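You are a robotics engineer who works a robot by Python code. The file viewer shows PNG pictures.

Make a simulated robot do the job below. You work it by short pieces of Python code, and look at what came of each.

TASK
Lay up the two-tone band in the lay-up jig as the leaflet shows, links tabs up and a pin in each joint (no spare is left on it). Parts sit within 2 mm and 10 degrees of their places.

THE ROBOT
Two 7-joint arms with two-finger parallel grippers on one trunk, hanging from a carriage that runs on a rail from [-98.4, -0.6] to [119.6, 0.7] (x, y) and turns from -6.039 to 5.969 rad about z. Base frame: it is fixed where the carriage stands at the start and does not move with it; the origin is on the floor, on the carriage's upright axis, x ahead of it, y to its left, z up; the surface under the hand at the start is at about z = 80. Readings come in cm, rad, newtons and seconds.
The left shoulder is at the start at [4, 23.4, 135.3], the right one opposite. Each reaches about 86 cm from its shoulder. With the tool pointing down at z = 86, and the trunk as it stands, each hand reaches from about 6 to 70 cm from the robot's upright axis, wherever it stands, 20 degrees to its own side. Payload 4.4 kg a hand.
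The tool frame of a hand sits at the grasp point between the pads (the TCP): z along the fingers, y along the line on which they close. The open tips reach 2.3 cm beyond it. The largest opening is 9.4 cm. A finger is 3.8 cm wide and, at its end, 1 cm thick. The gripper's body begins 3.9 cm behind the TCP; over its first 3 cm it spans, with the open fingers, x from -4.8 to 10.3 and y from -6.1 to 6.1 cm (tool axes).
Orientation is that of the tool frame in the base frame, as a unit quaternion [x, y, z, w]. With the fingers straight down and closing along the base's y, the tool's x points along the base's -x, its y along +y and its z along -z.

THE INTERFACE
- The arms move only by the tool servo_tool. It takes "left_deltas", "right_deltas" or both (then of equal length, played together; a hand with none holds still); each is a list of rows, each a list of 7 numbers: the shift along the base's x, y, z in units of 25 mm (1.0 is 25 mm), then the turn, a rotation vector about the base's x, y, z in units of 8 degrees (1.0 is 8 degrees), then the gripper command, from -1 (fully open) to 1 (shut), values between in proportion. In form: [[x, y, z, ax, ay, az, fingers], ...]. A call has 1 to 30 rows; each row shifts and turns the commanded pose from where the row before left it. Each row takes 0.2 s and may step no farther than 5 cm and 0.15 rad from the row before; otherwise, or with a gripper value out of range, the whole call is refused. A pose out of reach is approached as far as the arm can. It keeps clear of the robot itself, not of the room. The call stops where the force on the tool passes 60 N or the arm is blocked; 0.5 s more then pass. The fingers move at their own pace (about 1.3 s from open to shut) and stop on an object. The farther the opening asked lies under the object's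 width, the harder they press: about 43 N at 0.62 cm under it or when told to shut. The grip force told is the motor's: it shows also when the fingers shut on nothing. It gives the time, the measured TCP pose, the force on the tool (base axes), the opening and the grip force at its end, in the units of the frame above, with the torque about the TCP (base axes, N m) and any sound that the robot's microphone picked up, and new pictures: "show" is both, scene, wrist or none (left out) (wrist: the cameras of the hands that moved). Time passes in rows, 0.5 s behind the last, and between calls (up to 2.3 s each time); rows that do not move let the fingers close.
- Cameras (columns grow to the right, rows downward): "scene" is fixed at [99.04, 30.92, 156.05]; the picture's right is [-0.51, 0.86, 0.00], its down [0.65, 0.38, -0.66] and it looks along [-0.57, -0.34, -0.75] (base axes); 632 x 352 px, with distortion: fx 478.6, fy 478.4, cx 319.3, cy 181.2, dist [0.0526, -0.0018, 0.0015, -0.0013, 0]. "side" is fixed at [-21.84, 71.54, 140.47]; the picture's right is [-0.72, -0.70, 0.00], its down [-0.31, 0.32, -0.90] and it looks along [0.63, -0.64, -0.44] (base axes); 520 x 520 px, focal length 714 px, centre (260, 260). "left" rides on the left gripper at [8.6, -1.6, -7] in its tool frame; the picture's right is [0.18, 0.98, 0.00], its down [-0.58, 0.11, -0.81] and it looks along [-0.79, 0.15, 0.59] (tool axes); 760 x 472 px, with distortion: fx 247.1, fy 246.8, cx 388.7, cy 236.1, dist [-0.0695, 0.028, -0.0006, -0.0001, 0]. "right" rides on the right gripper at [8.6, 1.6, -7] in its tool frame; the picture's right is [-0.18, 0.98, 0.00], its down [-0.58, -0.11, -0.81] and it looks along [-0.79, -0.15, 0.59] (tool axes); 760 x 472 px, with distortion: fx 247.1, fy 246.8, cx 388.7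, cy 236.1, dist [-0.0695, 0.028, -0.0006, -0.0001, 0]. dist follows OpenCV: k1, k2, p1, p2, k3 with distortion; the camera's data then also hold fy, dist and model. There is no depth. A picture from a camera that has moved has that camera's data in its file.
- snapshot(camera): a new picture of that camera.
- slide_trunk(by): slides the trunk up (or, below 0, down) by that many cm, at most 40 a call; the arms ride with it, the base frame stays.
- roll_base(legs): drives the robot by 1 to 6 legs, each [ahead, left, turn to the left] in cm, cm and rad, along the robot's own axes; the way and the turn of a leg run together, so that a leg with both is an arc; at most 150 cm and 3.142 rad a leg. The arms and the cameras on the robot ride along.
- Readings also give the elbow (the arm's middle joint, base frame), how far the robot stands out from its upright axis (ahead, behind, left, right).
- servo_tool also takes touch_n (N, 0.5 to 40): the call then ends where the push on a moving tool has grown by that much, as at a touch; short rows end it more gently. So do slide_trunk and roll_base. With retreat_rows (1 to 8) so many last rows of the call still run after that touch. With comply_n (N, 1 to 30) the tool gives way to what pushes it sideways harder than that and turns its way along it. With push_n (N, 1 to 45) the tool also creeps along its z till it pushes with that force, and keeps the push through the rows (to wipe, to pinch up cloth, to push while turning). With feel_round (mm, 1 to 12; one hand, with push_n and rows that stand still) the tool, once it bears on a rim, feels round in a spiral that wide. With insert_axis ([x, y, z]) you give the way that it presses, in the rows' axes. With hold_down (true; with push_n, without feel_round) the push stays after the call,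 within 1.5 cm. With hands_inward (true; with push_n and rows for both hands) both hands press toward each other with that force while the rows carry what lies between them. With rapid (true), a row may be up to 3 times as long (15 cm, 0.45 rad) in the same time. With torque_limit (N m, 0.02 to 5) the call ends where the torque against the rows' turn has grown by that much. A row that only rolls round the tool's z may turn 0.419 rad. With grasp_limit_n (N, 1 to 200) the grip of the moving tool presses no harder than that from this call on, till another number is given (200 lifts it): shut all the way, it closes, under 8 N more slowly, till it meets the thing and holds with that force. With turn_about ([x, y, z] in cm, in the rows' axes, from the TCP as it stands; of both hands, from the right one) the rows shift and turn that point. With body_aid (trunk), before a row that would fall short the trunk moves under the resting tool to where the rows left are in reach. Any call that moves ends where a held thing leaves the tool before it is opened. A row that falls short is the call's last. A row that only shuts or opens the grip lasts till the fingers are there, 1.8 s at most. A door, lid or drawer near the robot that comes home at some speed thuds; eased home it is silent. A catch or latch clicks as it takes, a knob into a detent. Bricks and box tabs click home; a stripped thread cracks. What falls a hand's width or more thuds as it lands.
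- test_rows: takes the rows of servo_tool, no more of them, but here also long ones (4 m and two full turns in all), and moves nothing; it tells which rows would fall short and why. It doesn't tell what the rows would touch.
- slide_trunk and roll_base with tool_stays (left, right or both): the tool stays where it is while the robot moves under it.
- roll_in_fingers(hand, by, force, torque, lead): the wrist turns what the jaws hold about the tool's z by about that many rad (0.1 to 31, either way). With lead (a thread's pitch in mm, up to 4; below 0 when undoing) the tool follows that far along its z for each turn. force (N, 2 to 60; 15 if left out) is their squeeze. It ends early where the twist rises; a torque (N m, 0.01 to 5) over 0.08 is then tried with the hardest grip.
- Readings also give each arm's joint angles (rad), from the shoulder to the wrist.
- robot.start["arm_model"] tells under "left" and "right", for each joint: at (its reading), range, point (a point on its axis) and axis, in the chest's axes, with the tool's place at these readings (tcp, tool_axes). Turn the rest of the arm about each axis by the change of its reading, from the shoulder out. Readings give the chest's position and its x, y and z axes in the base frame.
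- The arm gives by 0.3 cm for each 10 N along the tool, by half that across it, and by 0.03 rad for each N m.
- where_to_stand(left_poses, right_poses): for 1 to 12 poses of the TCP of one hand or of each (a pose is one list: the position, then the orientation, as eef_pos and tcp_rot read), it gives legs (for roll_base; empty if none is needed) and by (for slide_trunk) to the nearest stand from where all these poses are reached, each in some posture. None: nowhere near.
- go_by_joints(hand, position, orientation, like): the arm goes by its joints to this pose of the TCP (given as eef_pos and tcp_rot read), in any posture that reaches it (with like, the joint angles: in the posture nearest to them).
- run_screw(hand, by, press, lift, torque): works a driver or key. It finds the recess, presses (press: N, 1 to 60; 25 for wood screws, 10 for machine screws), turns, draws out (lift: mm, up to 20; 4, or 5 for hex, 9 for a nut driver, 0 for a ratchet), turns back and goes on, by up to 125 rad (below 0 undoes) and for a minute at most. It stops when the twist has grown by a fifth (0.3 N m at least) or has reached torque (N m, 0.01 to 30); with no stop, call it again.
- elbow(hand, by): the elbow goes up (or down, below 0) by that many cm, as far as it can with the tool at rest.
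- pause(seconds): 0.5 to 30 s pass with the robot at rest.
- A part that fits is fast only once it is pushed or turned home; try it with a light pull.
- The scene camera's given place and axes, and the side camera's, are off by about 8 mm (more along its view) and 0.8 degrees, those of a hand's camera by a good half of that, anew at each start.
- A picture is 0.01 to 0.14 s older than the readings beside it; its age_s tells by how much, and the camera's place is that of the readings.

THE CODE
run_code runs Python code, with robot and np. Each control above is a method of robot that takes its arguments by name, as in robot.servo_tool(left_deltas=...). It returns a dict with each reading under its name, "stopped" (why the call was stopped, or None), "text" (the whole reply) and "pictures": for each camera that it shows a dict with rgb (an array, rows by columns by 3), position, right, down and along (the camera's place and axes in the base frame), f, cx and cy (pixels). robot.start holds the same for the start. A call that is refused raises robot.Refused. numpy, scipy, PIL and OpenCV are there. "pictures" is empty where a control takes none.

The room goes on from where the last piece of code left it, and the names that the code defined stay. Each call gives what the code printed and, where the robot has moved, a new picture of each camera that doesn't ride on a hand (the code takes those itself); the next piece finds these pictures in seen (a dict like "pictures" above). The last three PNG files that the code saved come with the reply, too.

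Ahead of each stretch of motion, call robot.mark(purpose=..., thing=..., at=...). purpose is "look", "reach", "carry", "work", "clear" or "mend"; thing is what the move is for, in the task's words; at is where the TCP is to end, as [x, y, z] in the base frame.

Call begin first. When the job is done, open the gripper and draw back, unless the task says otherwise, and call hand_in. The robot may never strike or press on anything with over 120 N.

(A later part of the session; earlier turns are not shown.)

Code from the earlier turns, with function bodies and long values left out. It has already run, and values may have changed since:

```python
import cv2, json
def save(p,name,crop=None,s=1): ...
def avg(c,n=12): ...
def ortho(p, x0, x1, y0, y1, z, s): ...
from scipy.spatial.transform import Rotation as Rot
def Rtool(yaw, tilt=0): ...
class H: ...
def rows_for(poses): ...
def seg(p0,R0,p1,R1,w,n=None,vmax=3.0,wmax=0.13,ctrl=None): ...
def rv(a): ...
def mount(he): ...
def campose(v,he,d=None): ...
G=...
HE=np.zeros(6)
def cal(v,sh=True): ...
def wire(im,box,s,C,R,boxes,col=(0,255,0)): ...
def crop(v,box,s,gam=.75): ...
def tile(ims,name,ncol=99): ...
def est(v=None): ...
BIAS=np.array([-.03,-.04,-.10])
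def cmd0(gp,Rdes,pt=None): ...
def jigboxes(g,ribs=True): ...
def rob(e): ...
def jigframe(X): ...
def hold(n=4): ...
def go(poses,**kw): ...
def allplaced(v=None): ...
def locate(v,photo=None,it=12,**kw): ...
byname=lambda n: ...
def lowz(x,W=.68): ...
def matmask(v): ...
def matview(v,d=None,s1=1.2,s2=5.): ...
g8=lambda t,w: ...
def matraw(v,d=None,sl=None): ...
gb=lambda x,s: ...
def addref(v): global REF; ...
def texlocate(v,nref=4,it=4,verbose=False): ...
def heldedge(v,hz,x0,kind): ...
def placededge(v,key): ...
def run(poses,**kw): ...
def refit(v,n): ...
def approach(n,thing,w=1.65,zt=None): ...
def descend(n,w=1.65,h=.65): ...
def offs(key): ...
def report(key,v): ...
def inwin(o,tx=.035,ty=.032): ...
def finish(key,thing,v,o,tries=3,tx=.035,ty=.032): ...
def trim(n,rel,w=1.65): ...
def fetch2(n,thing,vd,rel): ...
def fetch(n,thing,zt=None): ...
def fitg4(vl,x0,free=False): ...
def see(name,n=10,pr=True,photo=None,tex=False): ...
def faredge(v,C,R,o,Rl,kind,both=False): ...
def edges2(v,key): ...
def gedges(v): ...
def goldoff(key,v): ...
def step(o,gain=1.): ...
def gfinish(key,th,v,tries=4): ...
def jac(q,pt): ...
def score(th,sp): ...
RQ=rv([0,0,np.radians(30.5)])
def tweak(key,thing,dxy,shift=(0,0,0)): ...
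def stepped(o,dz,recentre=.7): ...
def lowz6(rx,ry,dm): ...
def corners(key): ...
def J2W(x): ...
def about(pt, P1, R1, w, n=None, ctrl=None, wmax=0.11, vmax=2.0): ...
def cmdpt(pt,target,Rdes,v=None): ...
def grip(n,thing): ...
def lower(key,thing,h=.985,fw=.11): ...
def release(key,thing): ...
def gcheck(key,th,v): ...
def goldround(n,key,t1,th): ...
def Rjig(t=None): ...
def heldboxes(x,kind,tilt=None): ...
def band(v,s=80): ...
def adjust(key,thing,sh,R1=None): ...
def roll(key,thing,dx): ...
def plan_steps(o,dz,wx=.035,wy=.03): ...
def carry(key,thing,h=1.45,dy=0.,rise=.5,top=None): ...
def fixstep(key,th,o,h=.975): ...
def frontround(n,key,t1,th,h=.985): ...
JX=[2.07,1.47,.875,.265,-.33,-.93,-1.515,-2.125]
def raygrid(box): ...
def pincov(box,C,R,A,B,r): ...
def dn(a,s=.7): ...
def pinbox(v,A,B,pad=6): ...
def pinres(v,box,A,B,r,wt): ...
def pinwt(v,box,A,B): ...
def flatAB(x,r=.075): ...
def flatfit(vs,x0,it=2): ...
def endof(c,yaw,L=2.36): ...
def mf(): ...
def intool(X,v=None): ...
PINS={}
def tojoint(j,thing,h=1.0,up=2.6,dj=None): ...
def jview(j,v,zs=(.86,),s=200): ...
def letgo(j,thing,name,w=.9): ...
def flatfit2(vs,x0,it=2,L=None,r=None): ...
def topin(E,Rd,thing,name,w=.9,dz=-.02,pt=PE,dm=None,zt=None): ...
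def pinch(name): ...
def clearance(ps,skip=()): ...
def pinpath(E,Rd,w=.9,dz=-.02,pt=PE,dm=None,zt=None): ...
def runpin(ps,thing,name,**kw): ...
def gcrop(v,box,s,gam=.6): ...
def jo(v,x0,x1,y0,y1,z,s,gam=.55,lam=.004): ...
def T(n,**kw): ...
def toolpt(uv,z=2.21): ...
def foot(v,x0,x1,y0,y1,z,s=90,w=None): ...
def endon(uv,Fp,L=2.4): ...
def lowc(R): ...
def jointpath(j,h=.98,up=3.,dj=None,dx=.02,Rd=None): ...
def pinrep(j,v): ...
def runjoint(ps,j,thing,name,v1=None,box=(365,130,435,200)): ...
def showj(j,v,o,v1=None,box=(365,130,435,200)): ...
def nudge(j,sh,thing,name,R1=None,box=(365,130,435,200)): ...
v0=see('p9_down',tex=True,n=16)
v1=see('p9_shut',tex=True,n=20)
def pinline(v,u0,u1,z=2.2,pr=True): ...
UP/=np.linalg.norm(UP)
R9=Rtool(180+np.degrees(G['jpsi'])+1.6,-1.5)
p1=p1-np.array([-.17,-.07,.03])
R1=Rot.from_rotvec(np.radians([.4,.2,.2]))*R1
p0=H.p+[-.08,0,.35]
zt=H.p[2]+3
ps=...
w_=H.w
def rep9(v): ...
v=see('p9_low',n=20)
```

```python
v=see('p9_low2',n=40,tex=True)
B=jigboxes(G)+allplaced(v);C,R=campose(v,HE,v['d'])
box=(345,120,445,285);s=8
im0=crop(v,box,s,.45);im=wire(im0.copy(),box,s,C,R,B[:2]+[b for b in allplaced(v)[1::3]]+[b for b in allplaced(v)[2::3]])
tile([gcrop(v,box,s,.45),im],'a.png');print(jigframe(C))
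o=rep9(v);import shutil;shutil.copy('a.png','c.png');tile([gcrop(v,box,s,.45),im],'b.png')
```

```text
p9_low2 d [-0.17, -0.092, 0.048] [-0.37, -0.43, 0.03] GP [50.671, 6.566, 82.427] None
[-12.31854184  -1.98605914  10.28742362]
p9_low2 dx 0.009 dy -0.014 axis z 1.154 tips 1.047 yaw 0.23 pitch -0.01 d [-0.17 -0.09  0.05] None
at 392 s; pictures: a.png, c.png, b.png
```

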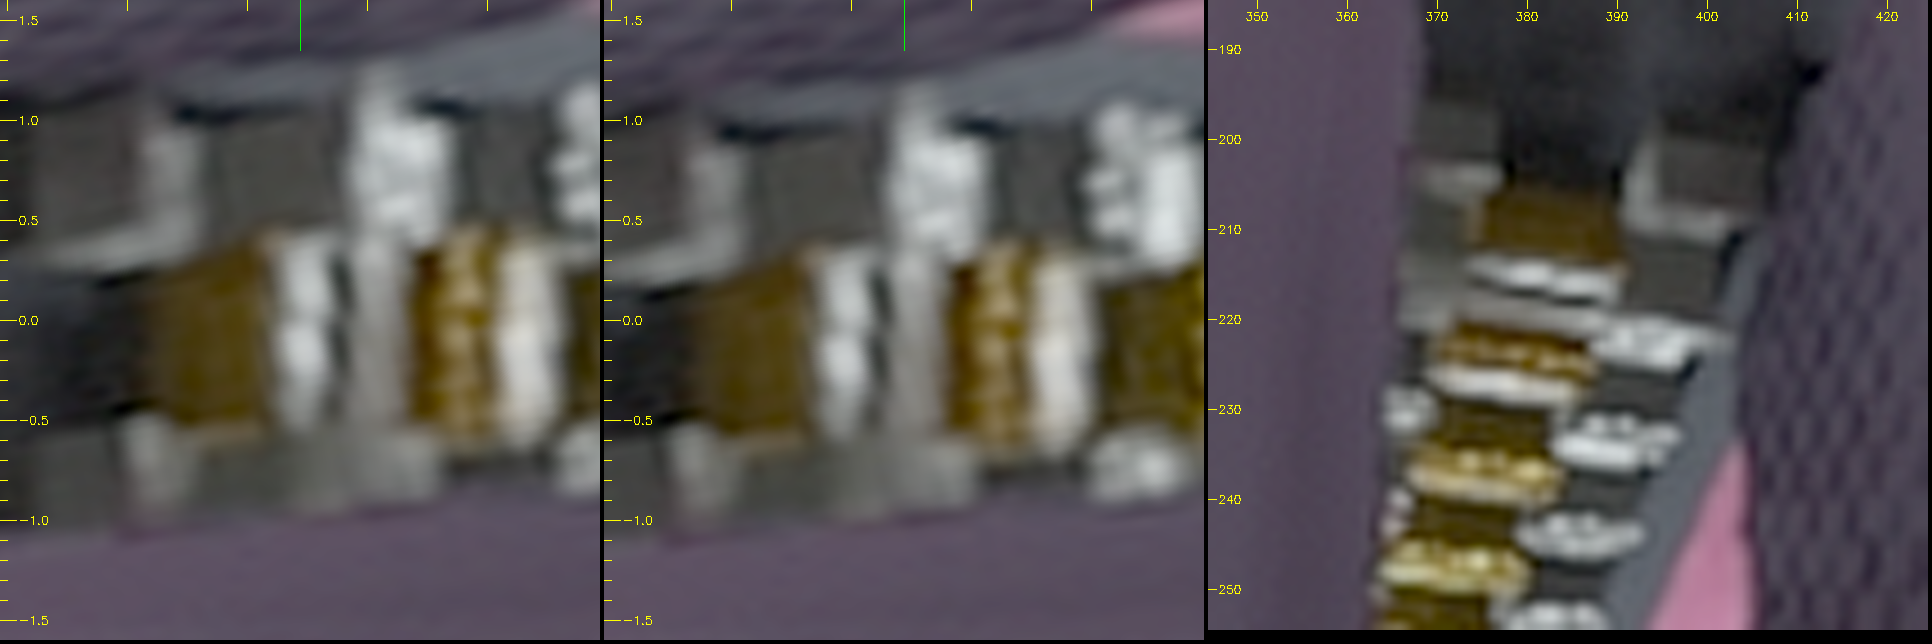

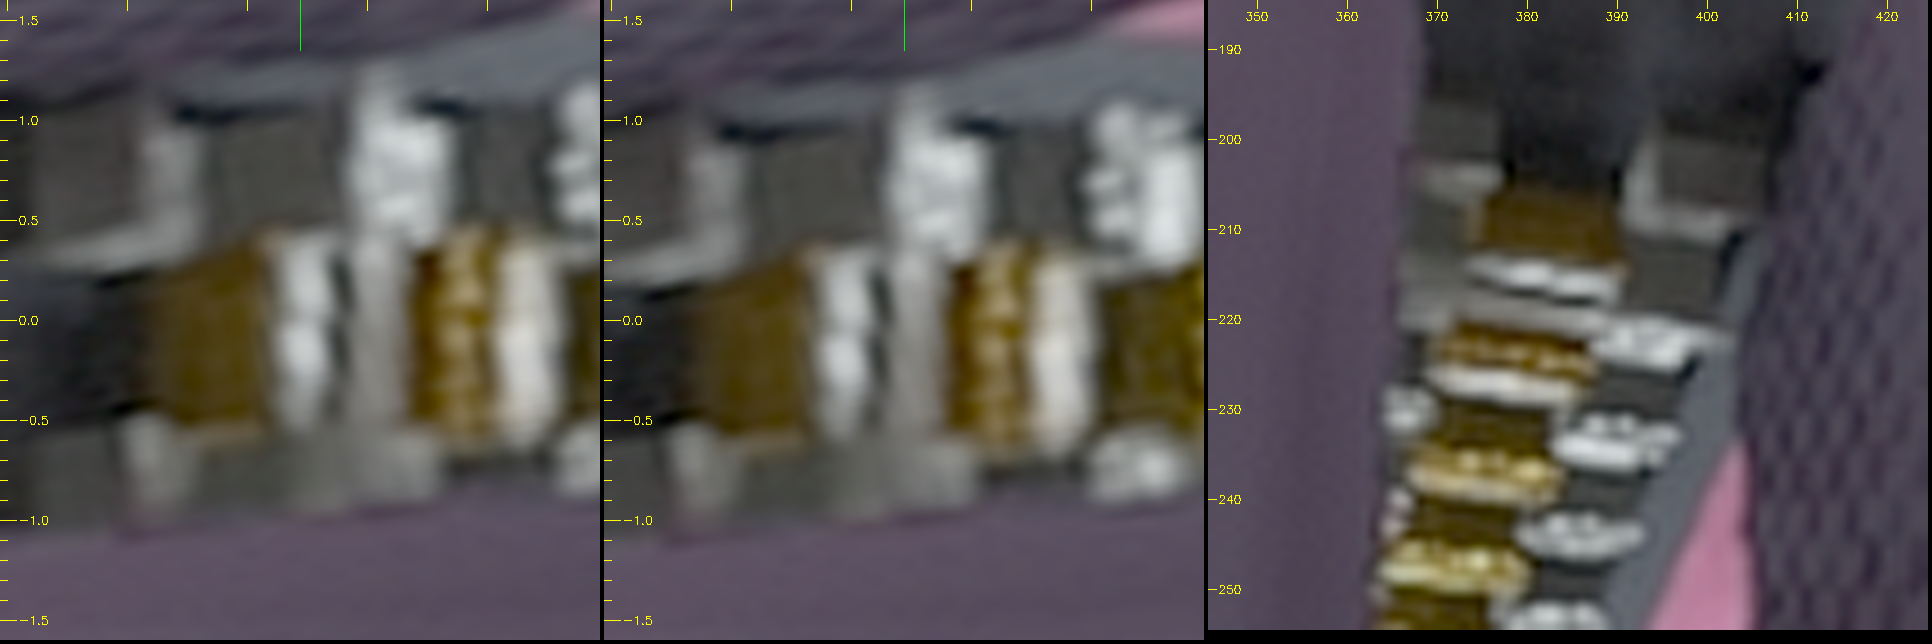

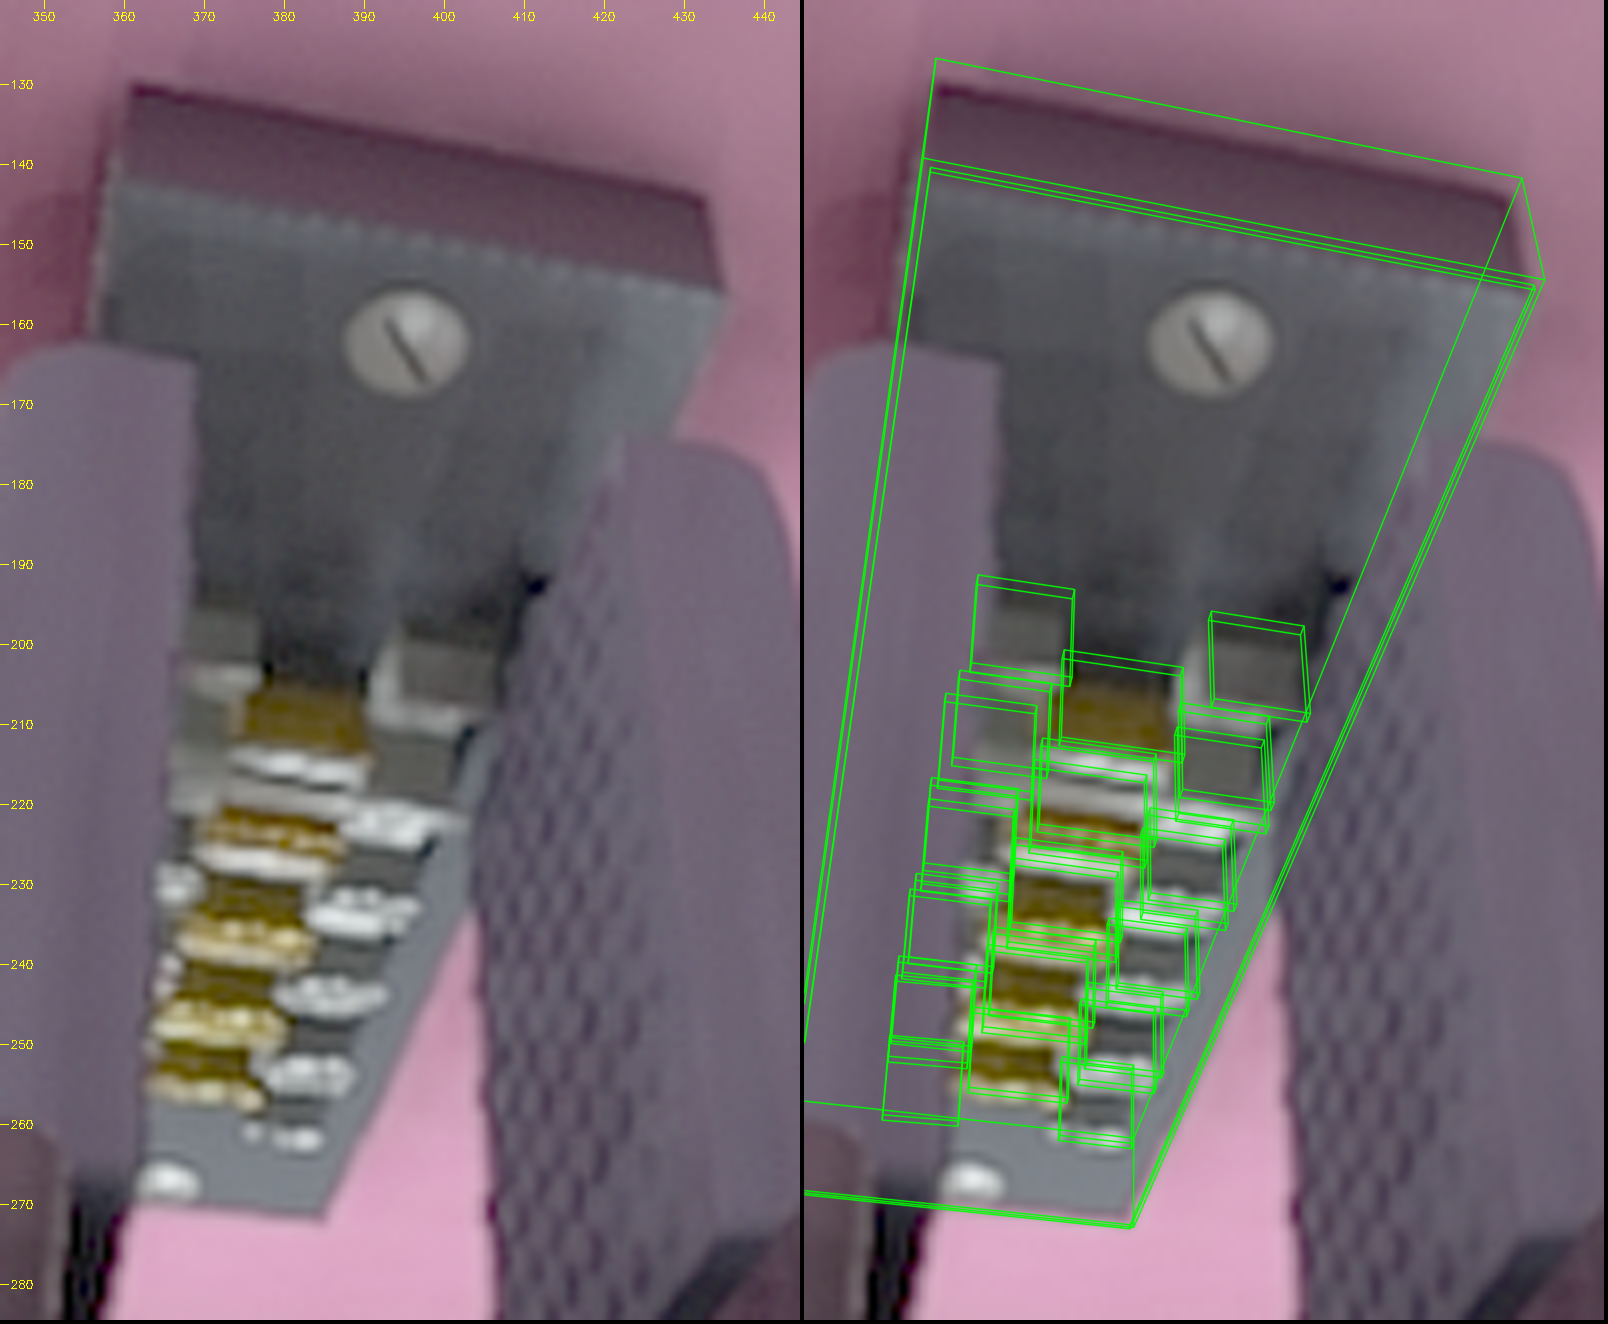

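```python
p1=H.p+RQ@[.1,0,-.1];robot.mark(purpose='carry',thing='eighth pin',at=[float(a) for a in p1])
go(seg(H.p,H.R,p1,H.R,0.,n=2)+hold(5));print(mf())
v=see('p9_adj',n=30);locate(v,photo=True,it=20);H.pin=np.array([-1.65,0,2.2]);o=rep9(v)
va=byname('p9_low');locate(va,photo=True,it=20);print(np.round(va['d'],3),np.round(v['d'],3),np.round(est(v)[0]-est(va)[0],3))
tile([gcrop(byname('p9_low2'),(355,195,415,245),14,.8),gcrop(v,(355,195,415,245),14,.8)],'b.png')
```

```text
t 393.1  w 2.32 gf 5.3 F [-0.5, 0.2, 0.0]
[ 0.03 -0.23  0.07]
FITS DIFFER [-0.196 -0.061  0.046 -0.008 -0.011  0.   ] [-0.309 -0.067  0.067 -0.007 -0.016  0.   ]
p9_adj d [-0.309, -0.067, 0.067] [-0.39, -0.92, 0.01] GP [50.637, 6.642, 82.335] (0.71, 11)
p9_adj dx 0.014 dy 0.066 axis z 1.073 tips 0.968 yaw 0.14 pitch -0.04 d [-0.3  -0.06  0.05] (0.71, 5)
[-0.327 -0.083  0.072 -0.006 -0.016 -0.   ] [-0.302 -0.06   0.052 -0.007 -0.017 -0.001] [ 0.111  0.073 -0.12 ]
at 393 s; pictures: scene, side, a.png, b.png
```

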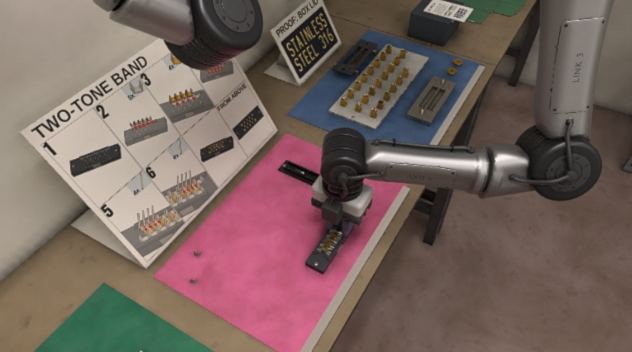

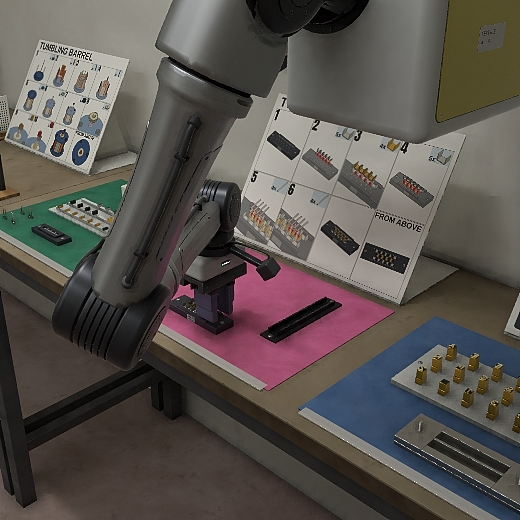

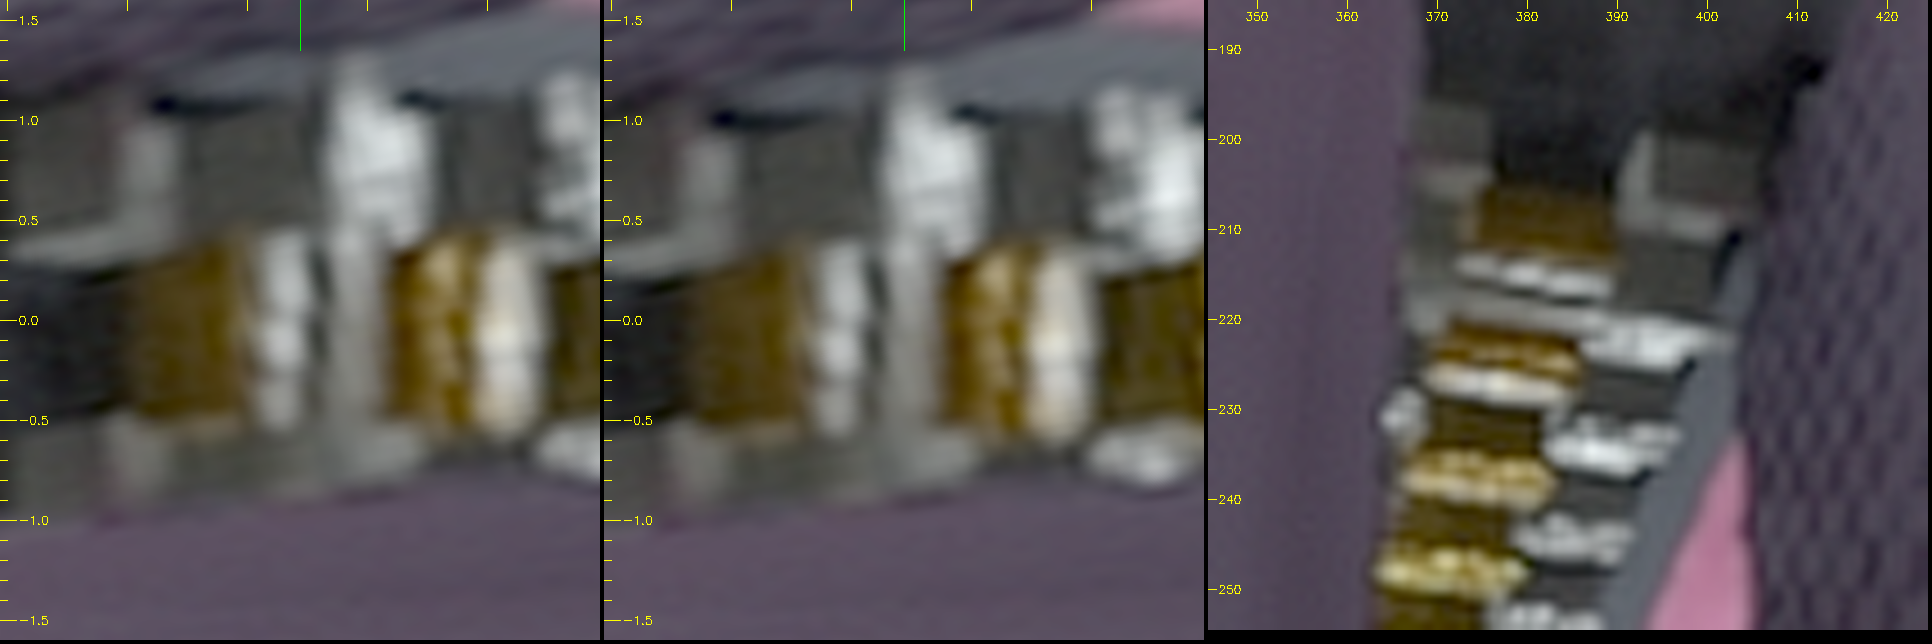

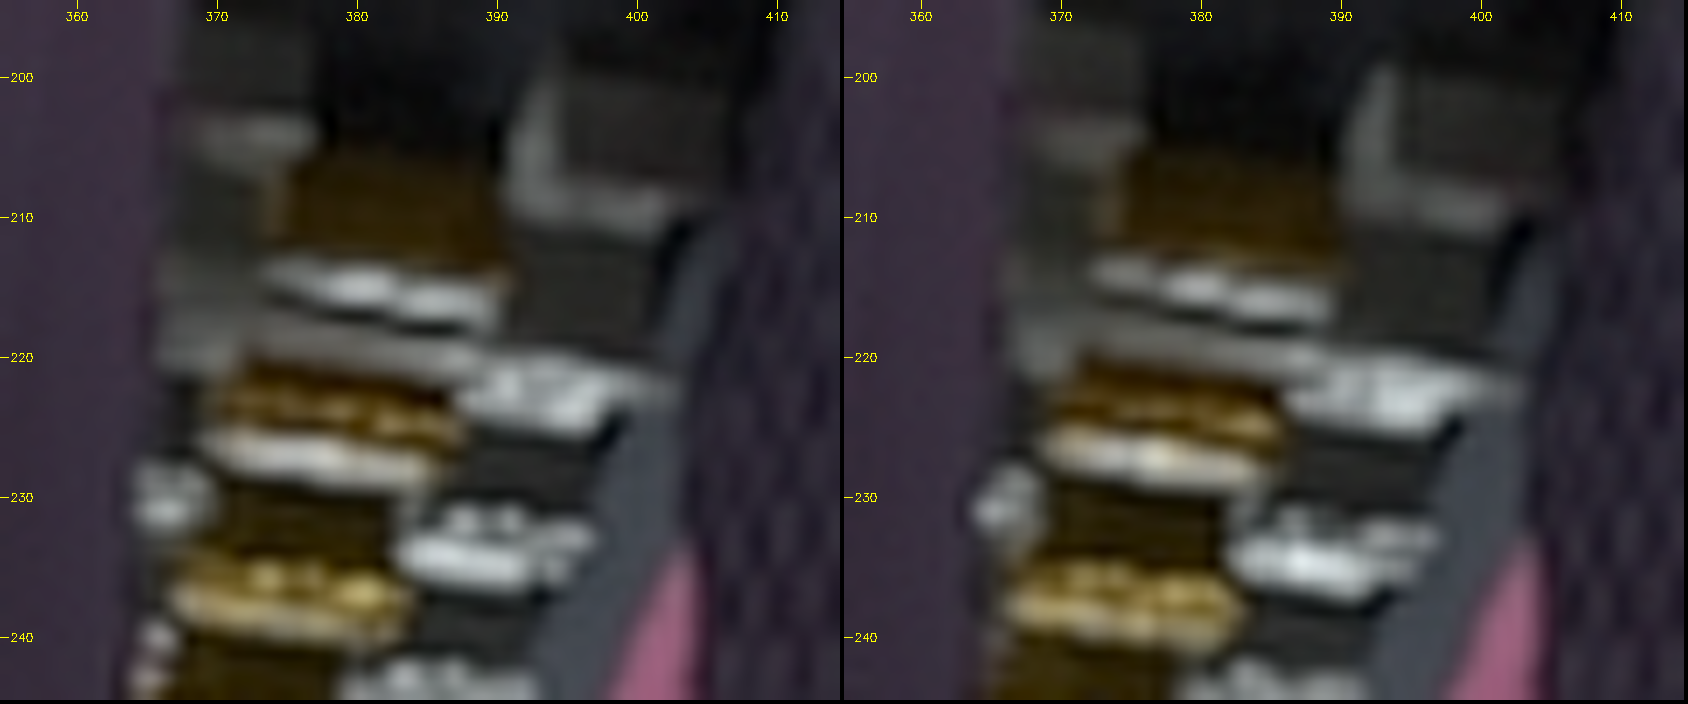

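```python
robot.mark(purpose='clear',thing='eighth pin',at=[float(a) for a in H.p])
go([(None,None,3.3)]+hold(3));v=see('p9_open',n=30)
tile([gcrop(byname('p9_adj'),(345,185,425,255),11,.6),gcrop(v,(345,185,425,255),11,.6)],'b.png')
```

```text
t 394.5  w 3.29 gf 0.1 F [1.2, -0.1, -0.2]
FITS DIFFER [-0.219 -0.04   0.05  -0.012 -0.007 -0.   ] [-0.282 -0.049  0.047 -0.011 -0.009 -0.001]
p9_open d [-0.282, -0.049, 0.047] [-0.66, -0.52, -0.04] GP [50.648, 6.65, 82.325] (0.82, 3)
at 395 s; pictures: scene, side, b.png
```

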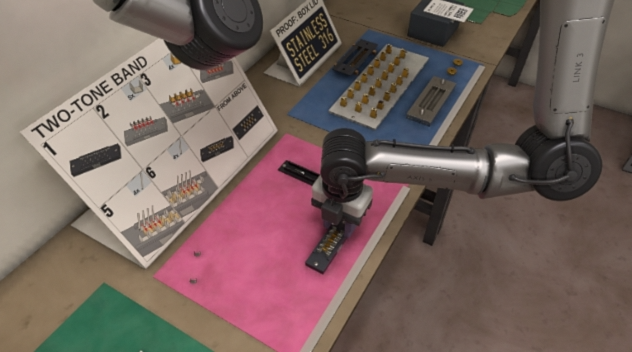

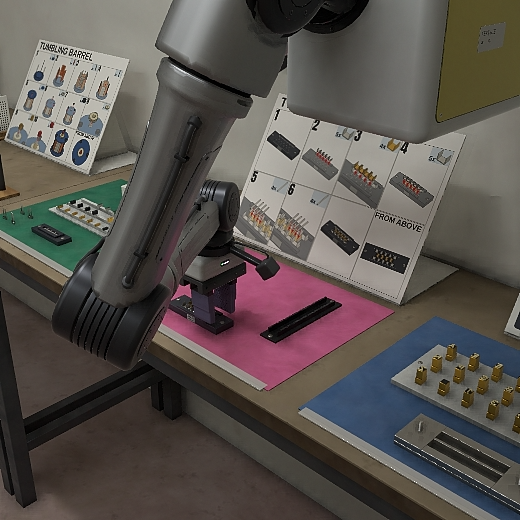

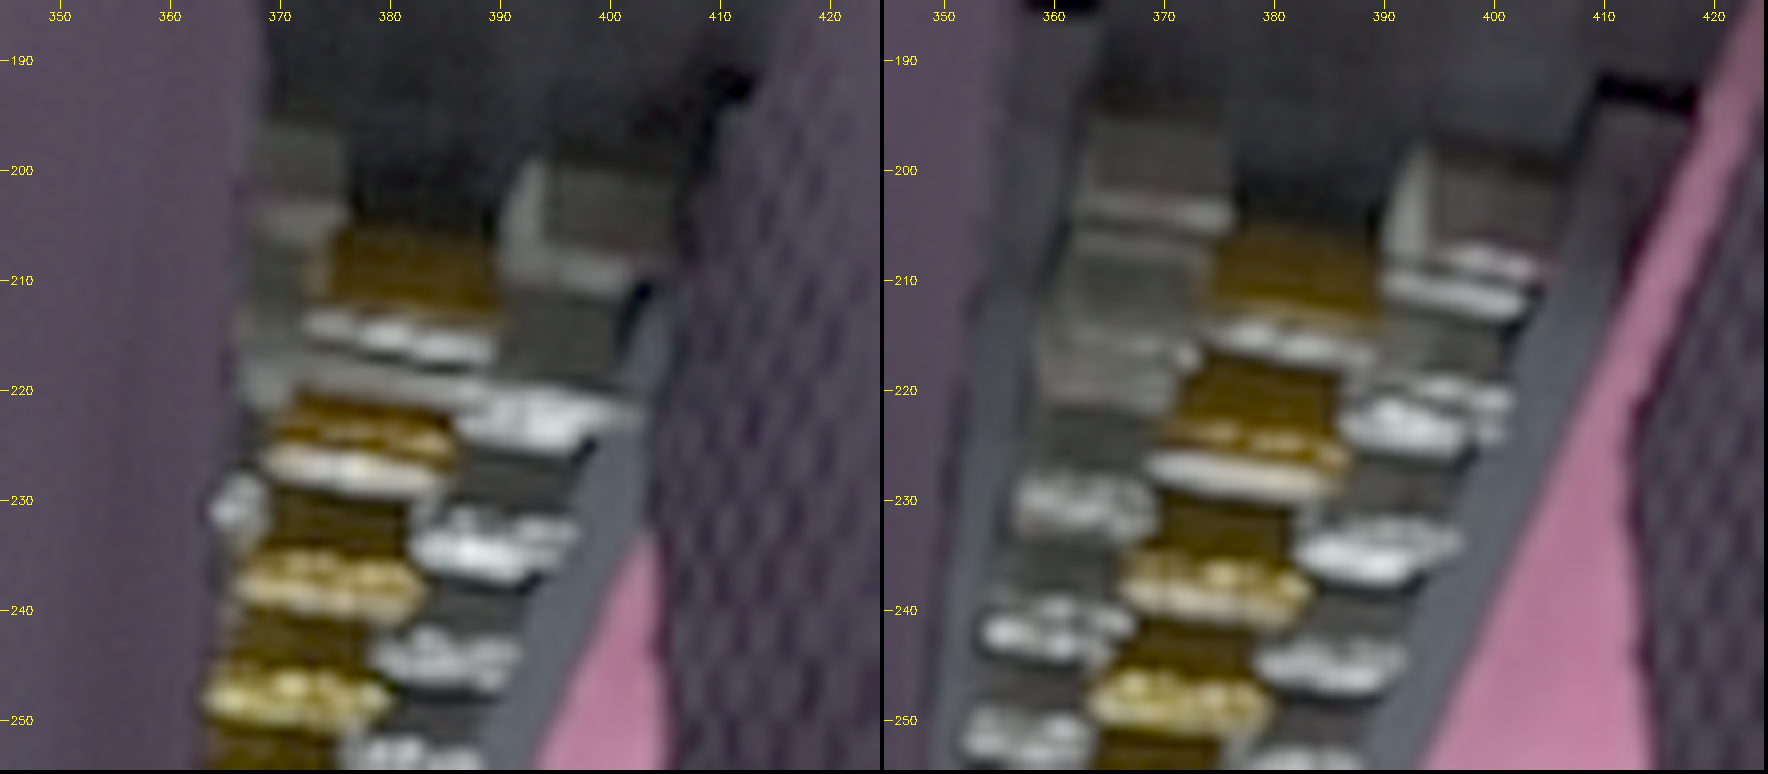

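```python
PINS[7]='P9'
R1=Rtool(90.3,0);Ct=J2W([-.1,4.2,11.2]);p1=Ct-R1.apply(mount(HE)[0])-BIAS-np.array([-.2,0,.03]);print(p1,H.p,jigframe(p1+R1.apply([0,0,2.3])))
robot.mark(purpose='clear',thing='two-tone band',at=[float(a) for a in p1])
p0=H.p+[0,0,.45];ps=[(H.p+[0,0,.15],H.R,H.w),(p0,H.R,H.w)]+seg(p0,H.R,p1,R1,9.4,vmax=2.5,ctrl=[p0+[0,0,1.6],p1+[0,0,.8]])
print(len(ps),clearance(ps[2:]))
go(ps+hold(5));v=see('final',n=40);print(jigframe(campose(v,HE,v['d'])[0]))
tile([jo(v,-3.3,3.3,-1.7,1.7,.25,270)],'a.png');save(cal(v),'b.png',s=2);tile([jo(v,-3.3,3.3,-1.7,1.7,.86,270)],'c.png')
```

```text
[57.48251811  2.0946988  85.87547628] [52.25674576  6.79574983 84.65109529] [ 1.79263323 -4.59175217  2.26603376]
21 {'rail': np.float64(4.84), 'base': np.float64(4.92), 'jig': np.float64(0.79), 'tabs': np.float64(0.22)}
 t 399.8  w 9.41 gf 0.1 F [-0.9, 0.2, 0.1]
final d [-0.188, -0.043, 0.067] [-0.95, 0.14, -0.2] GP [57.254, 3.232, 83.526] (1.18, 11)
[-0.0594191   4.246646   11.12484591]
at 400 s; pictures: scene, side, a.png, b.png, c.png
```

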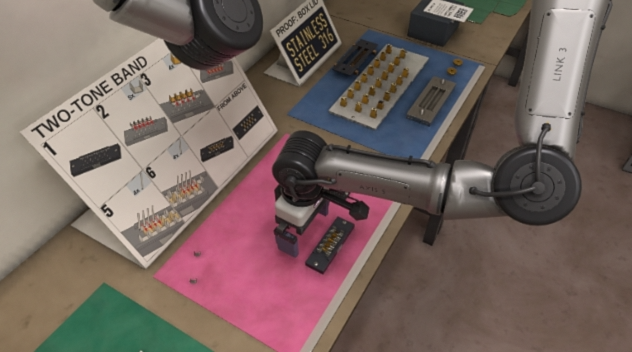

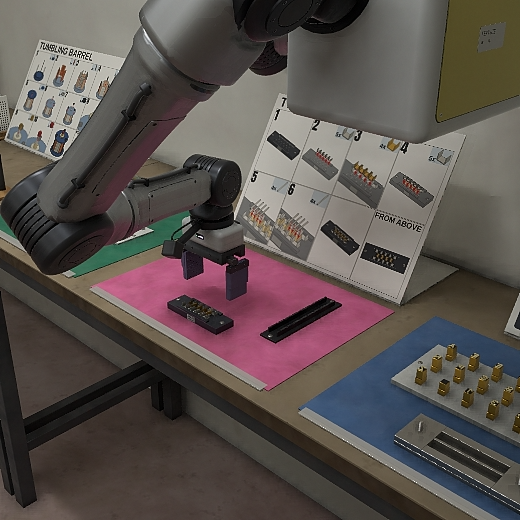

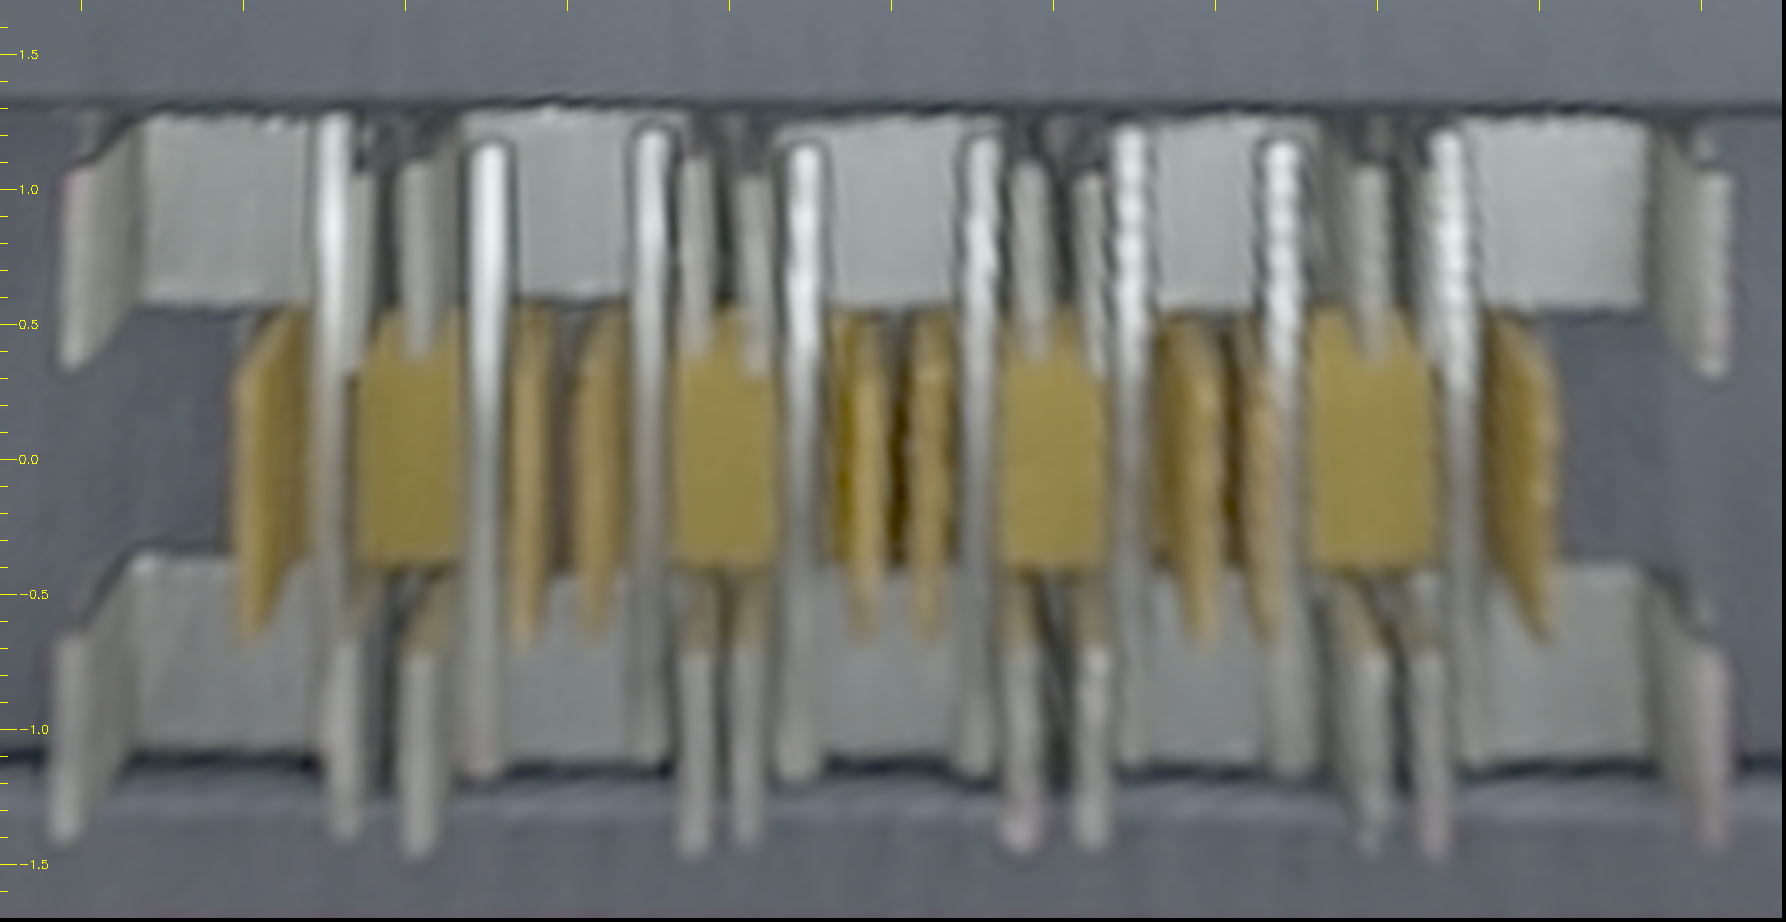

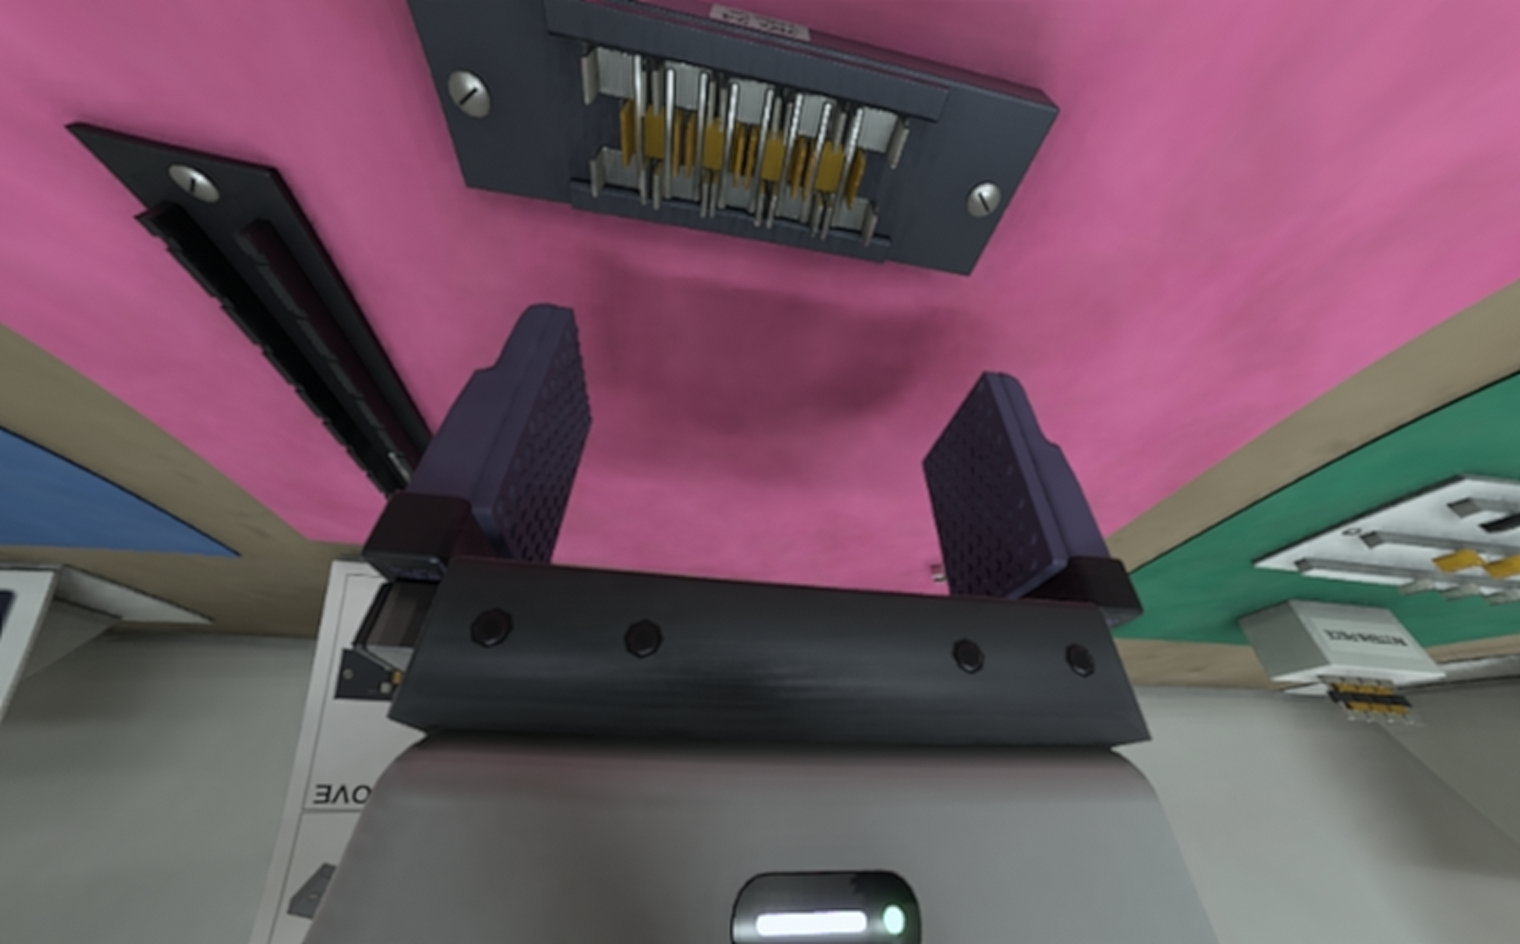

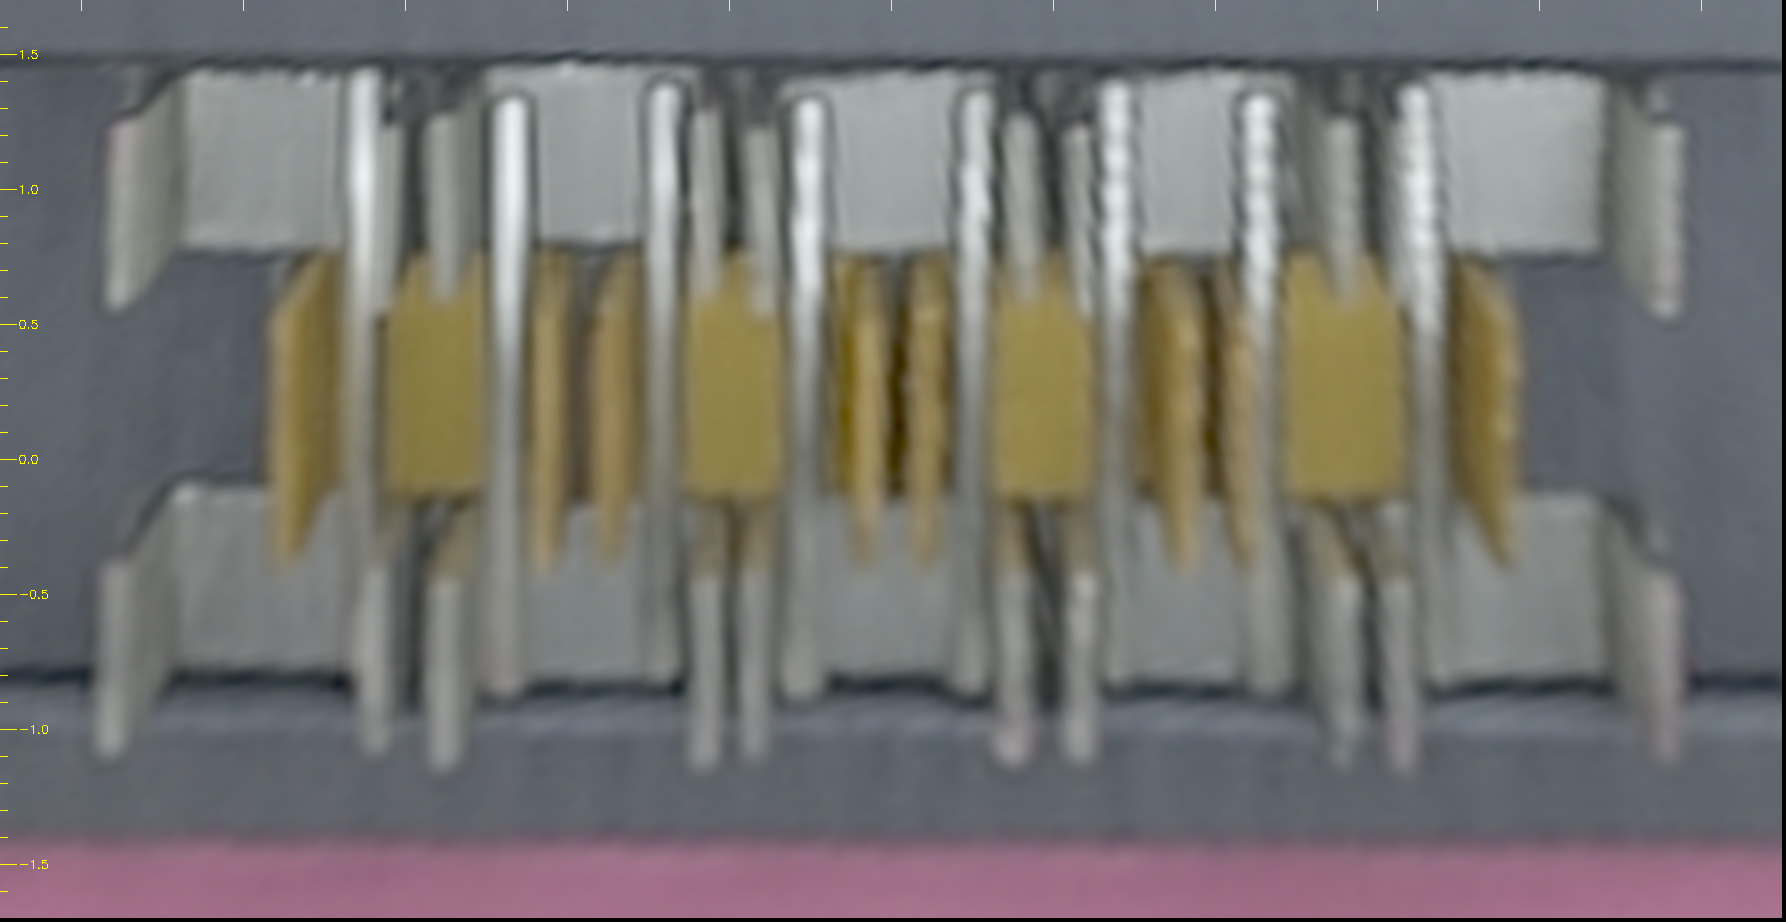

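```python
p1=H.p+[-2,0,14];robot.mark(purpose='clear',thing='two-tone band',at=[float(a) for a in p1])
ps=seg(H.p,H.R,p1,H.R,9.4,vmax=3,ctrl=[H.p+[0,0,7]]);print(robot.test_rows(left_deltas=rows_for(ps))['text'][:120])
go(ps+hold(2));q=avg('left',12);save(q,'a.png',s=2)
sc=avg('scene',12);save(sc,'b.png',s=2.5)
```

```text
every row is in reach
 t 401.9  w 9.41 gf 0.1 F [0.0, -0.3, 0.2]
at 402 s; pictures: scene, side, a.png, b.png
```

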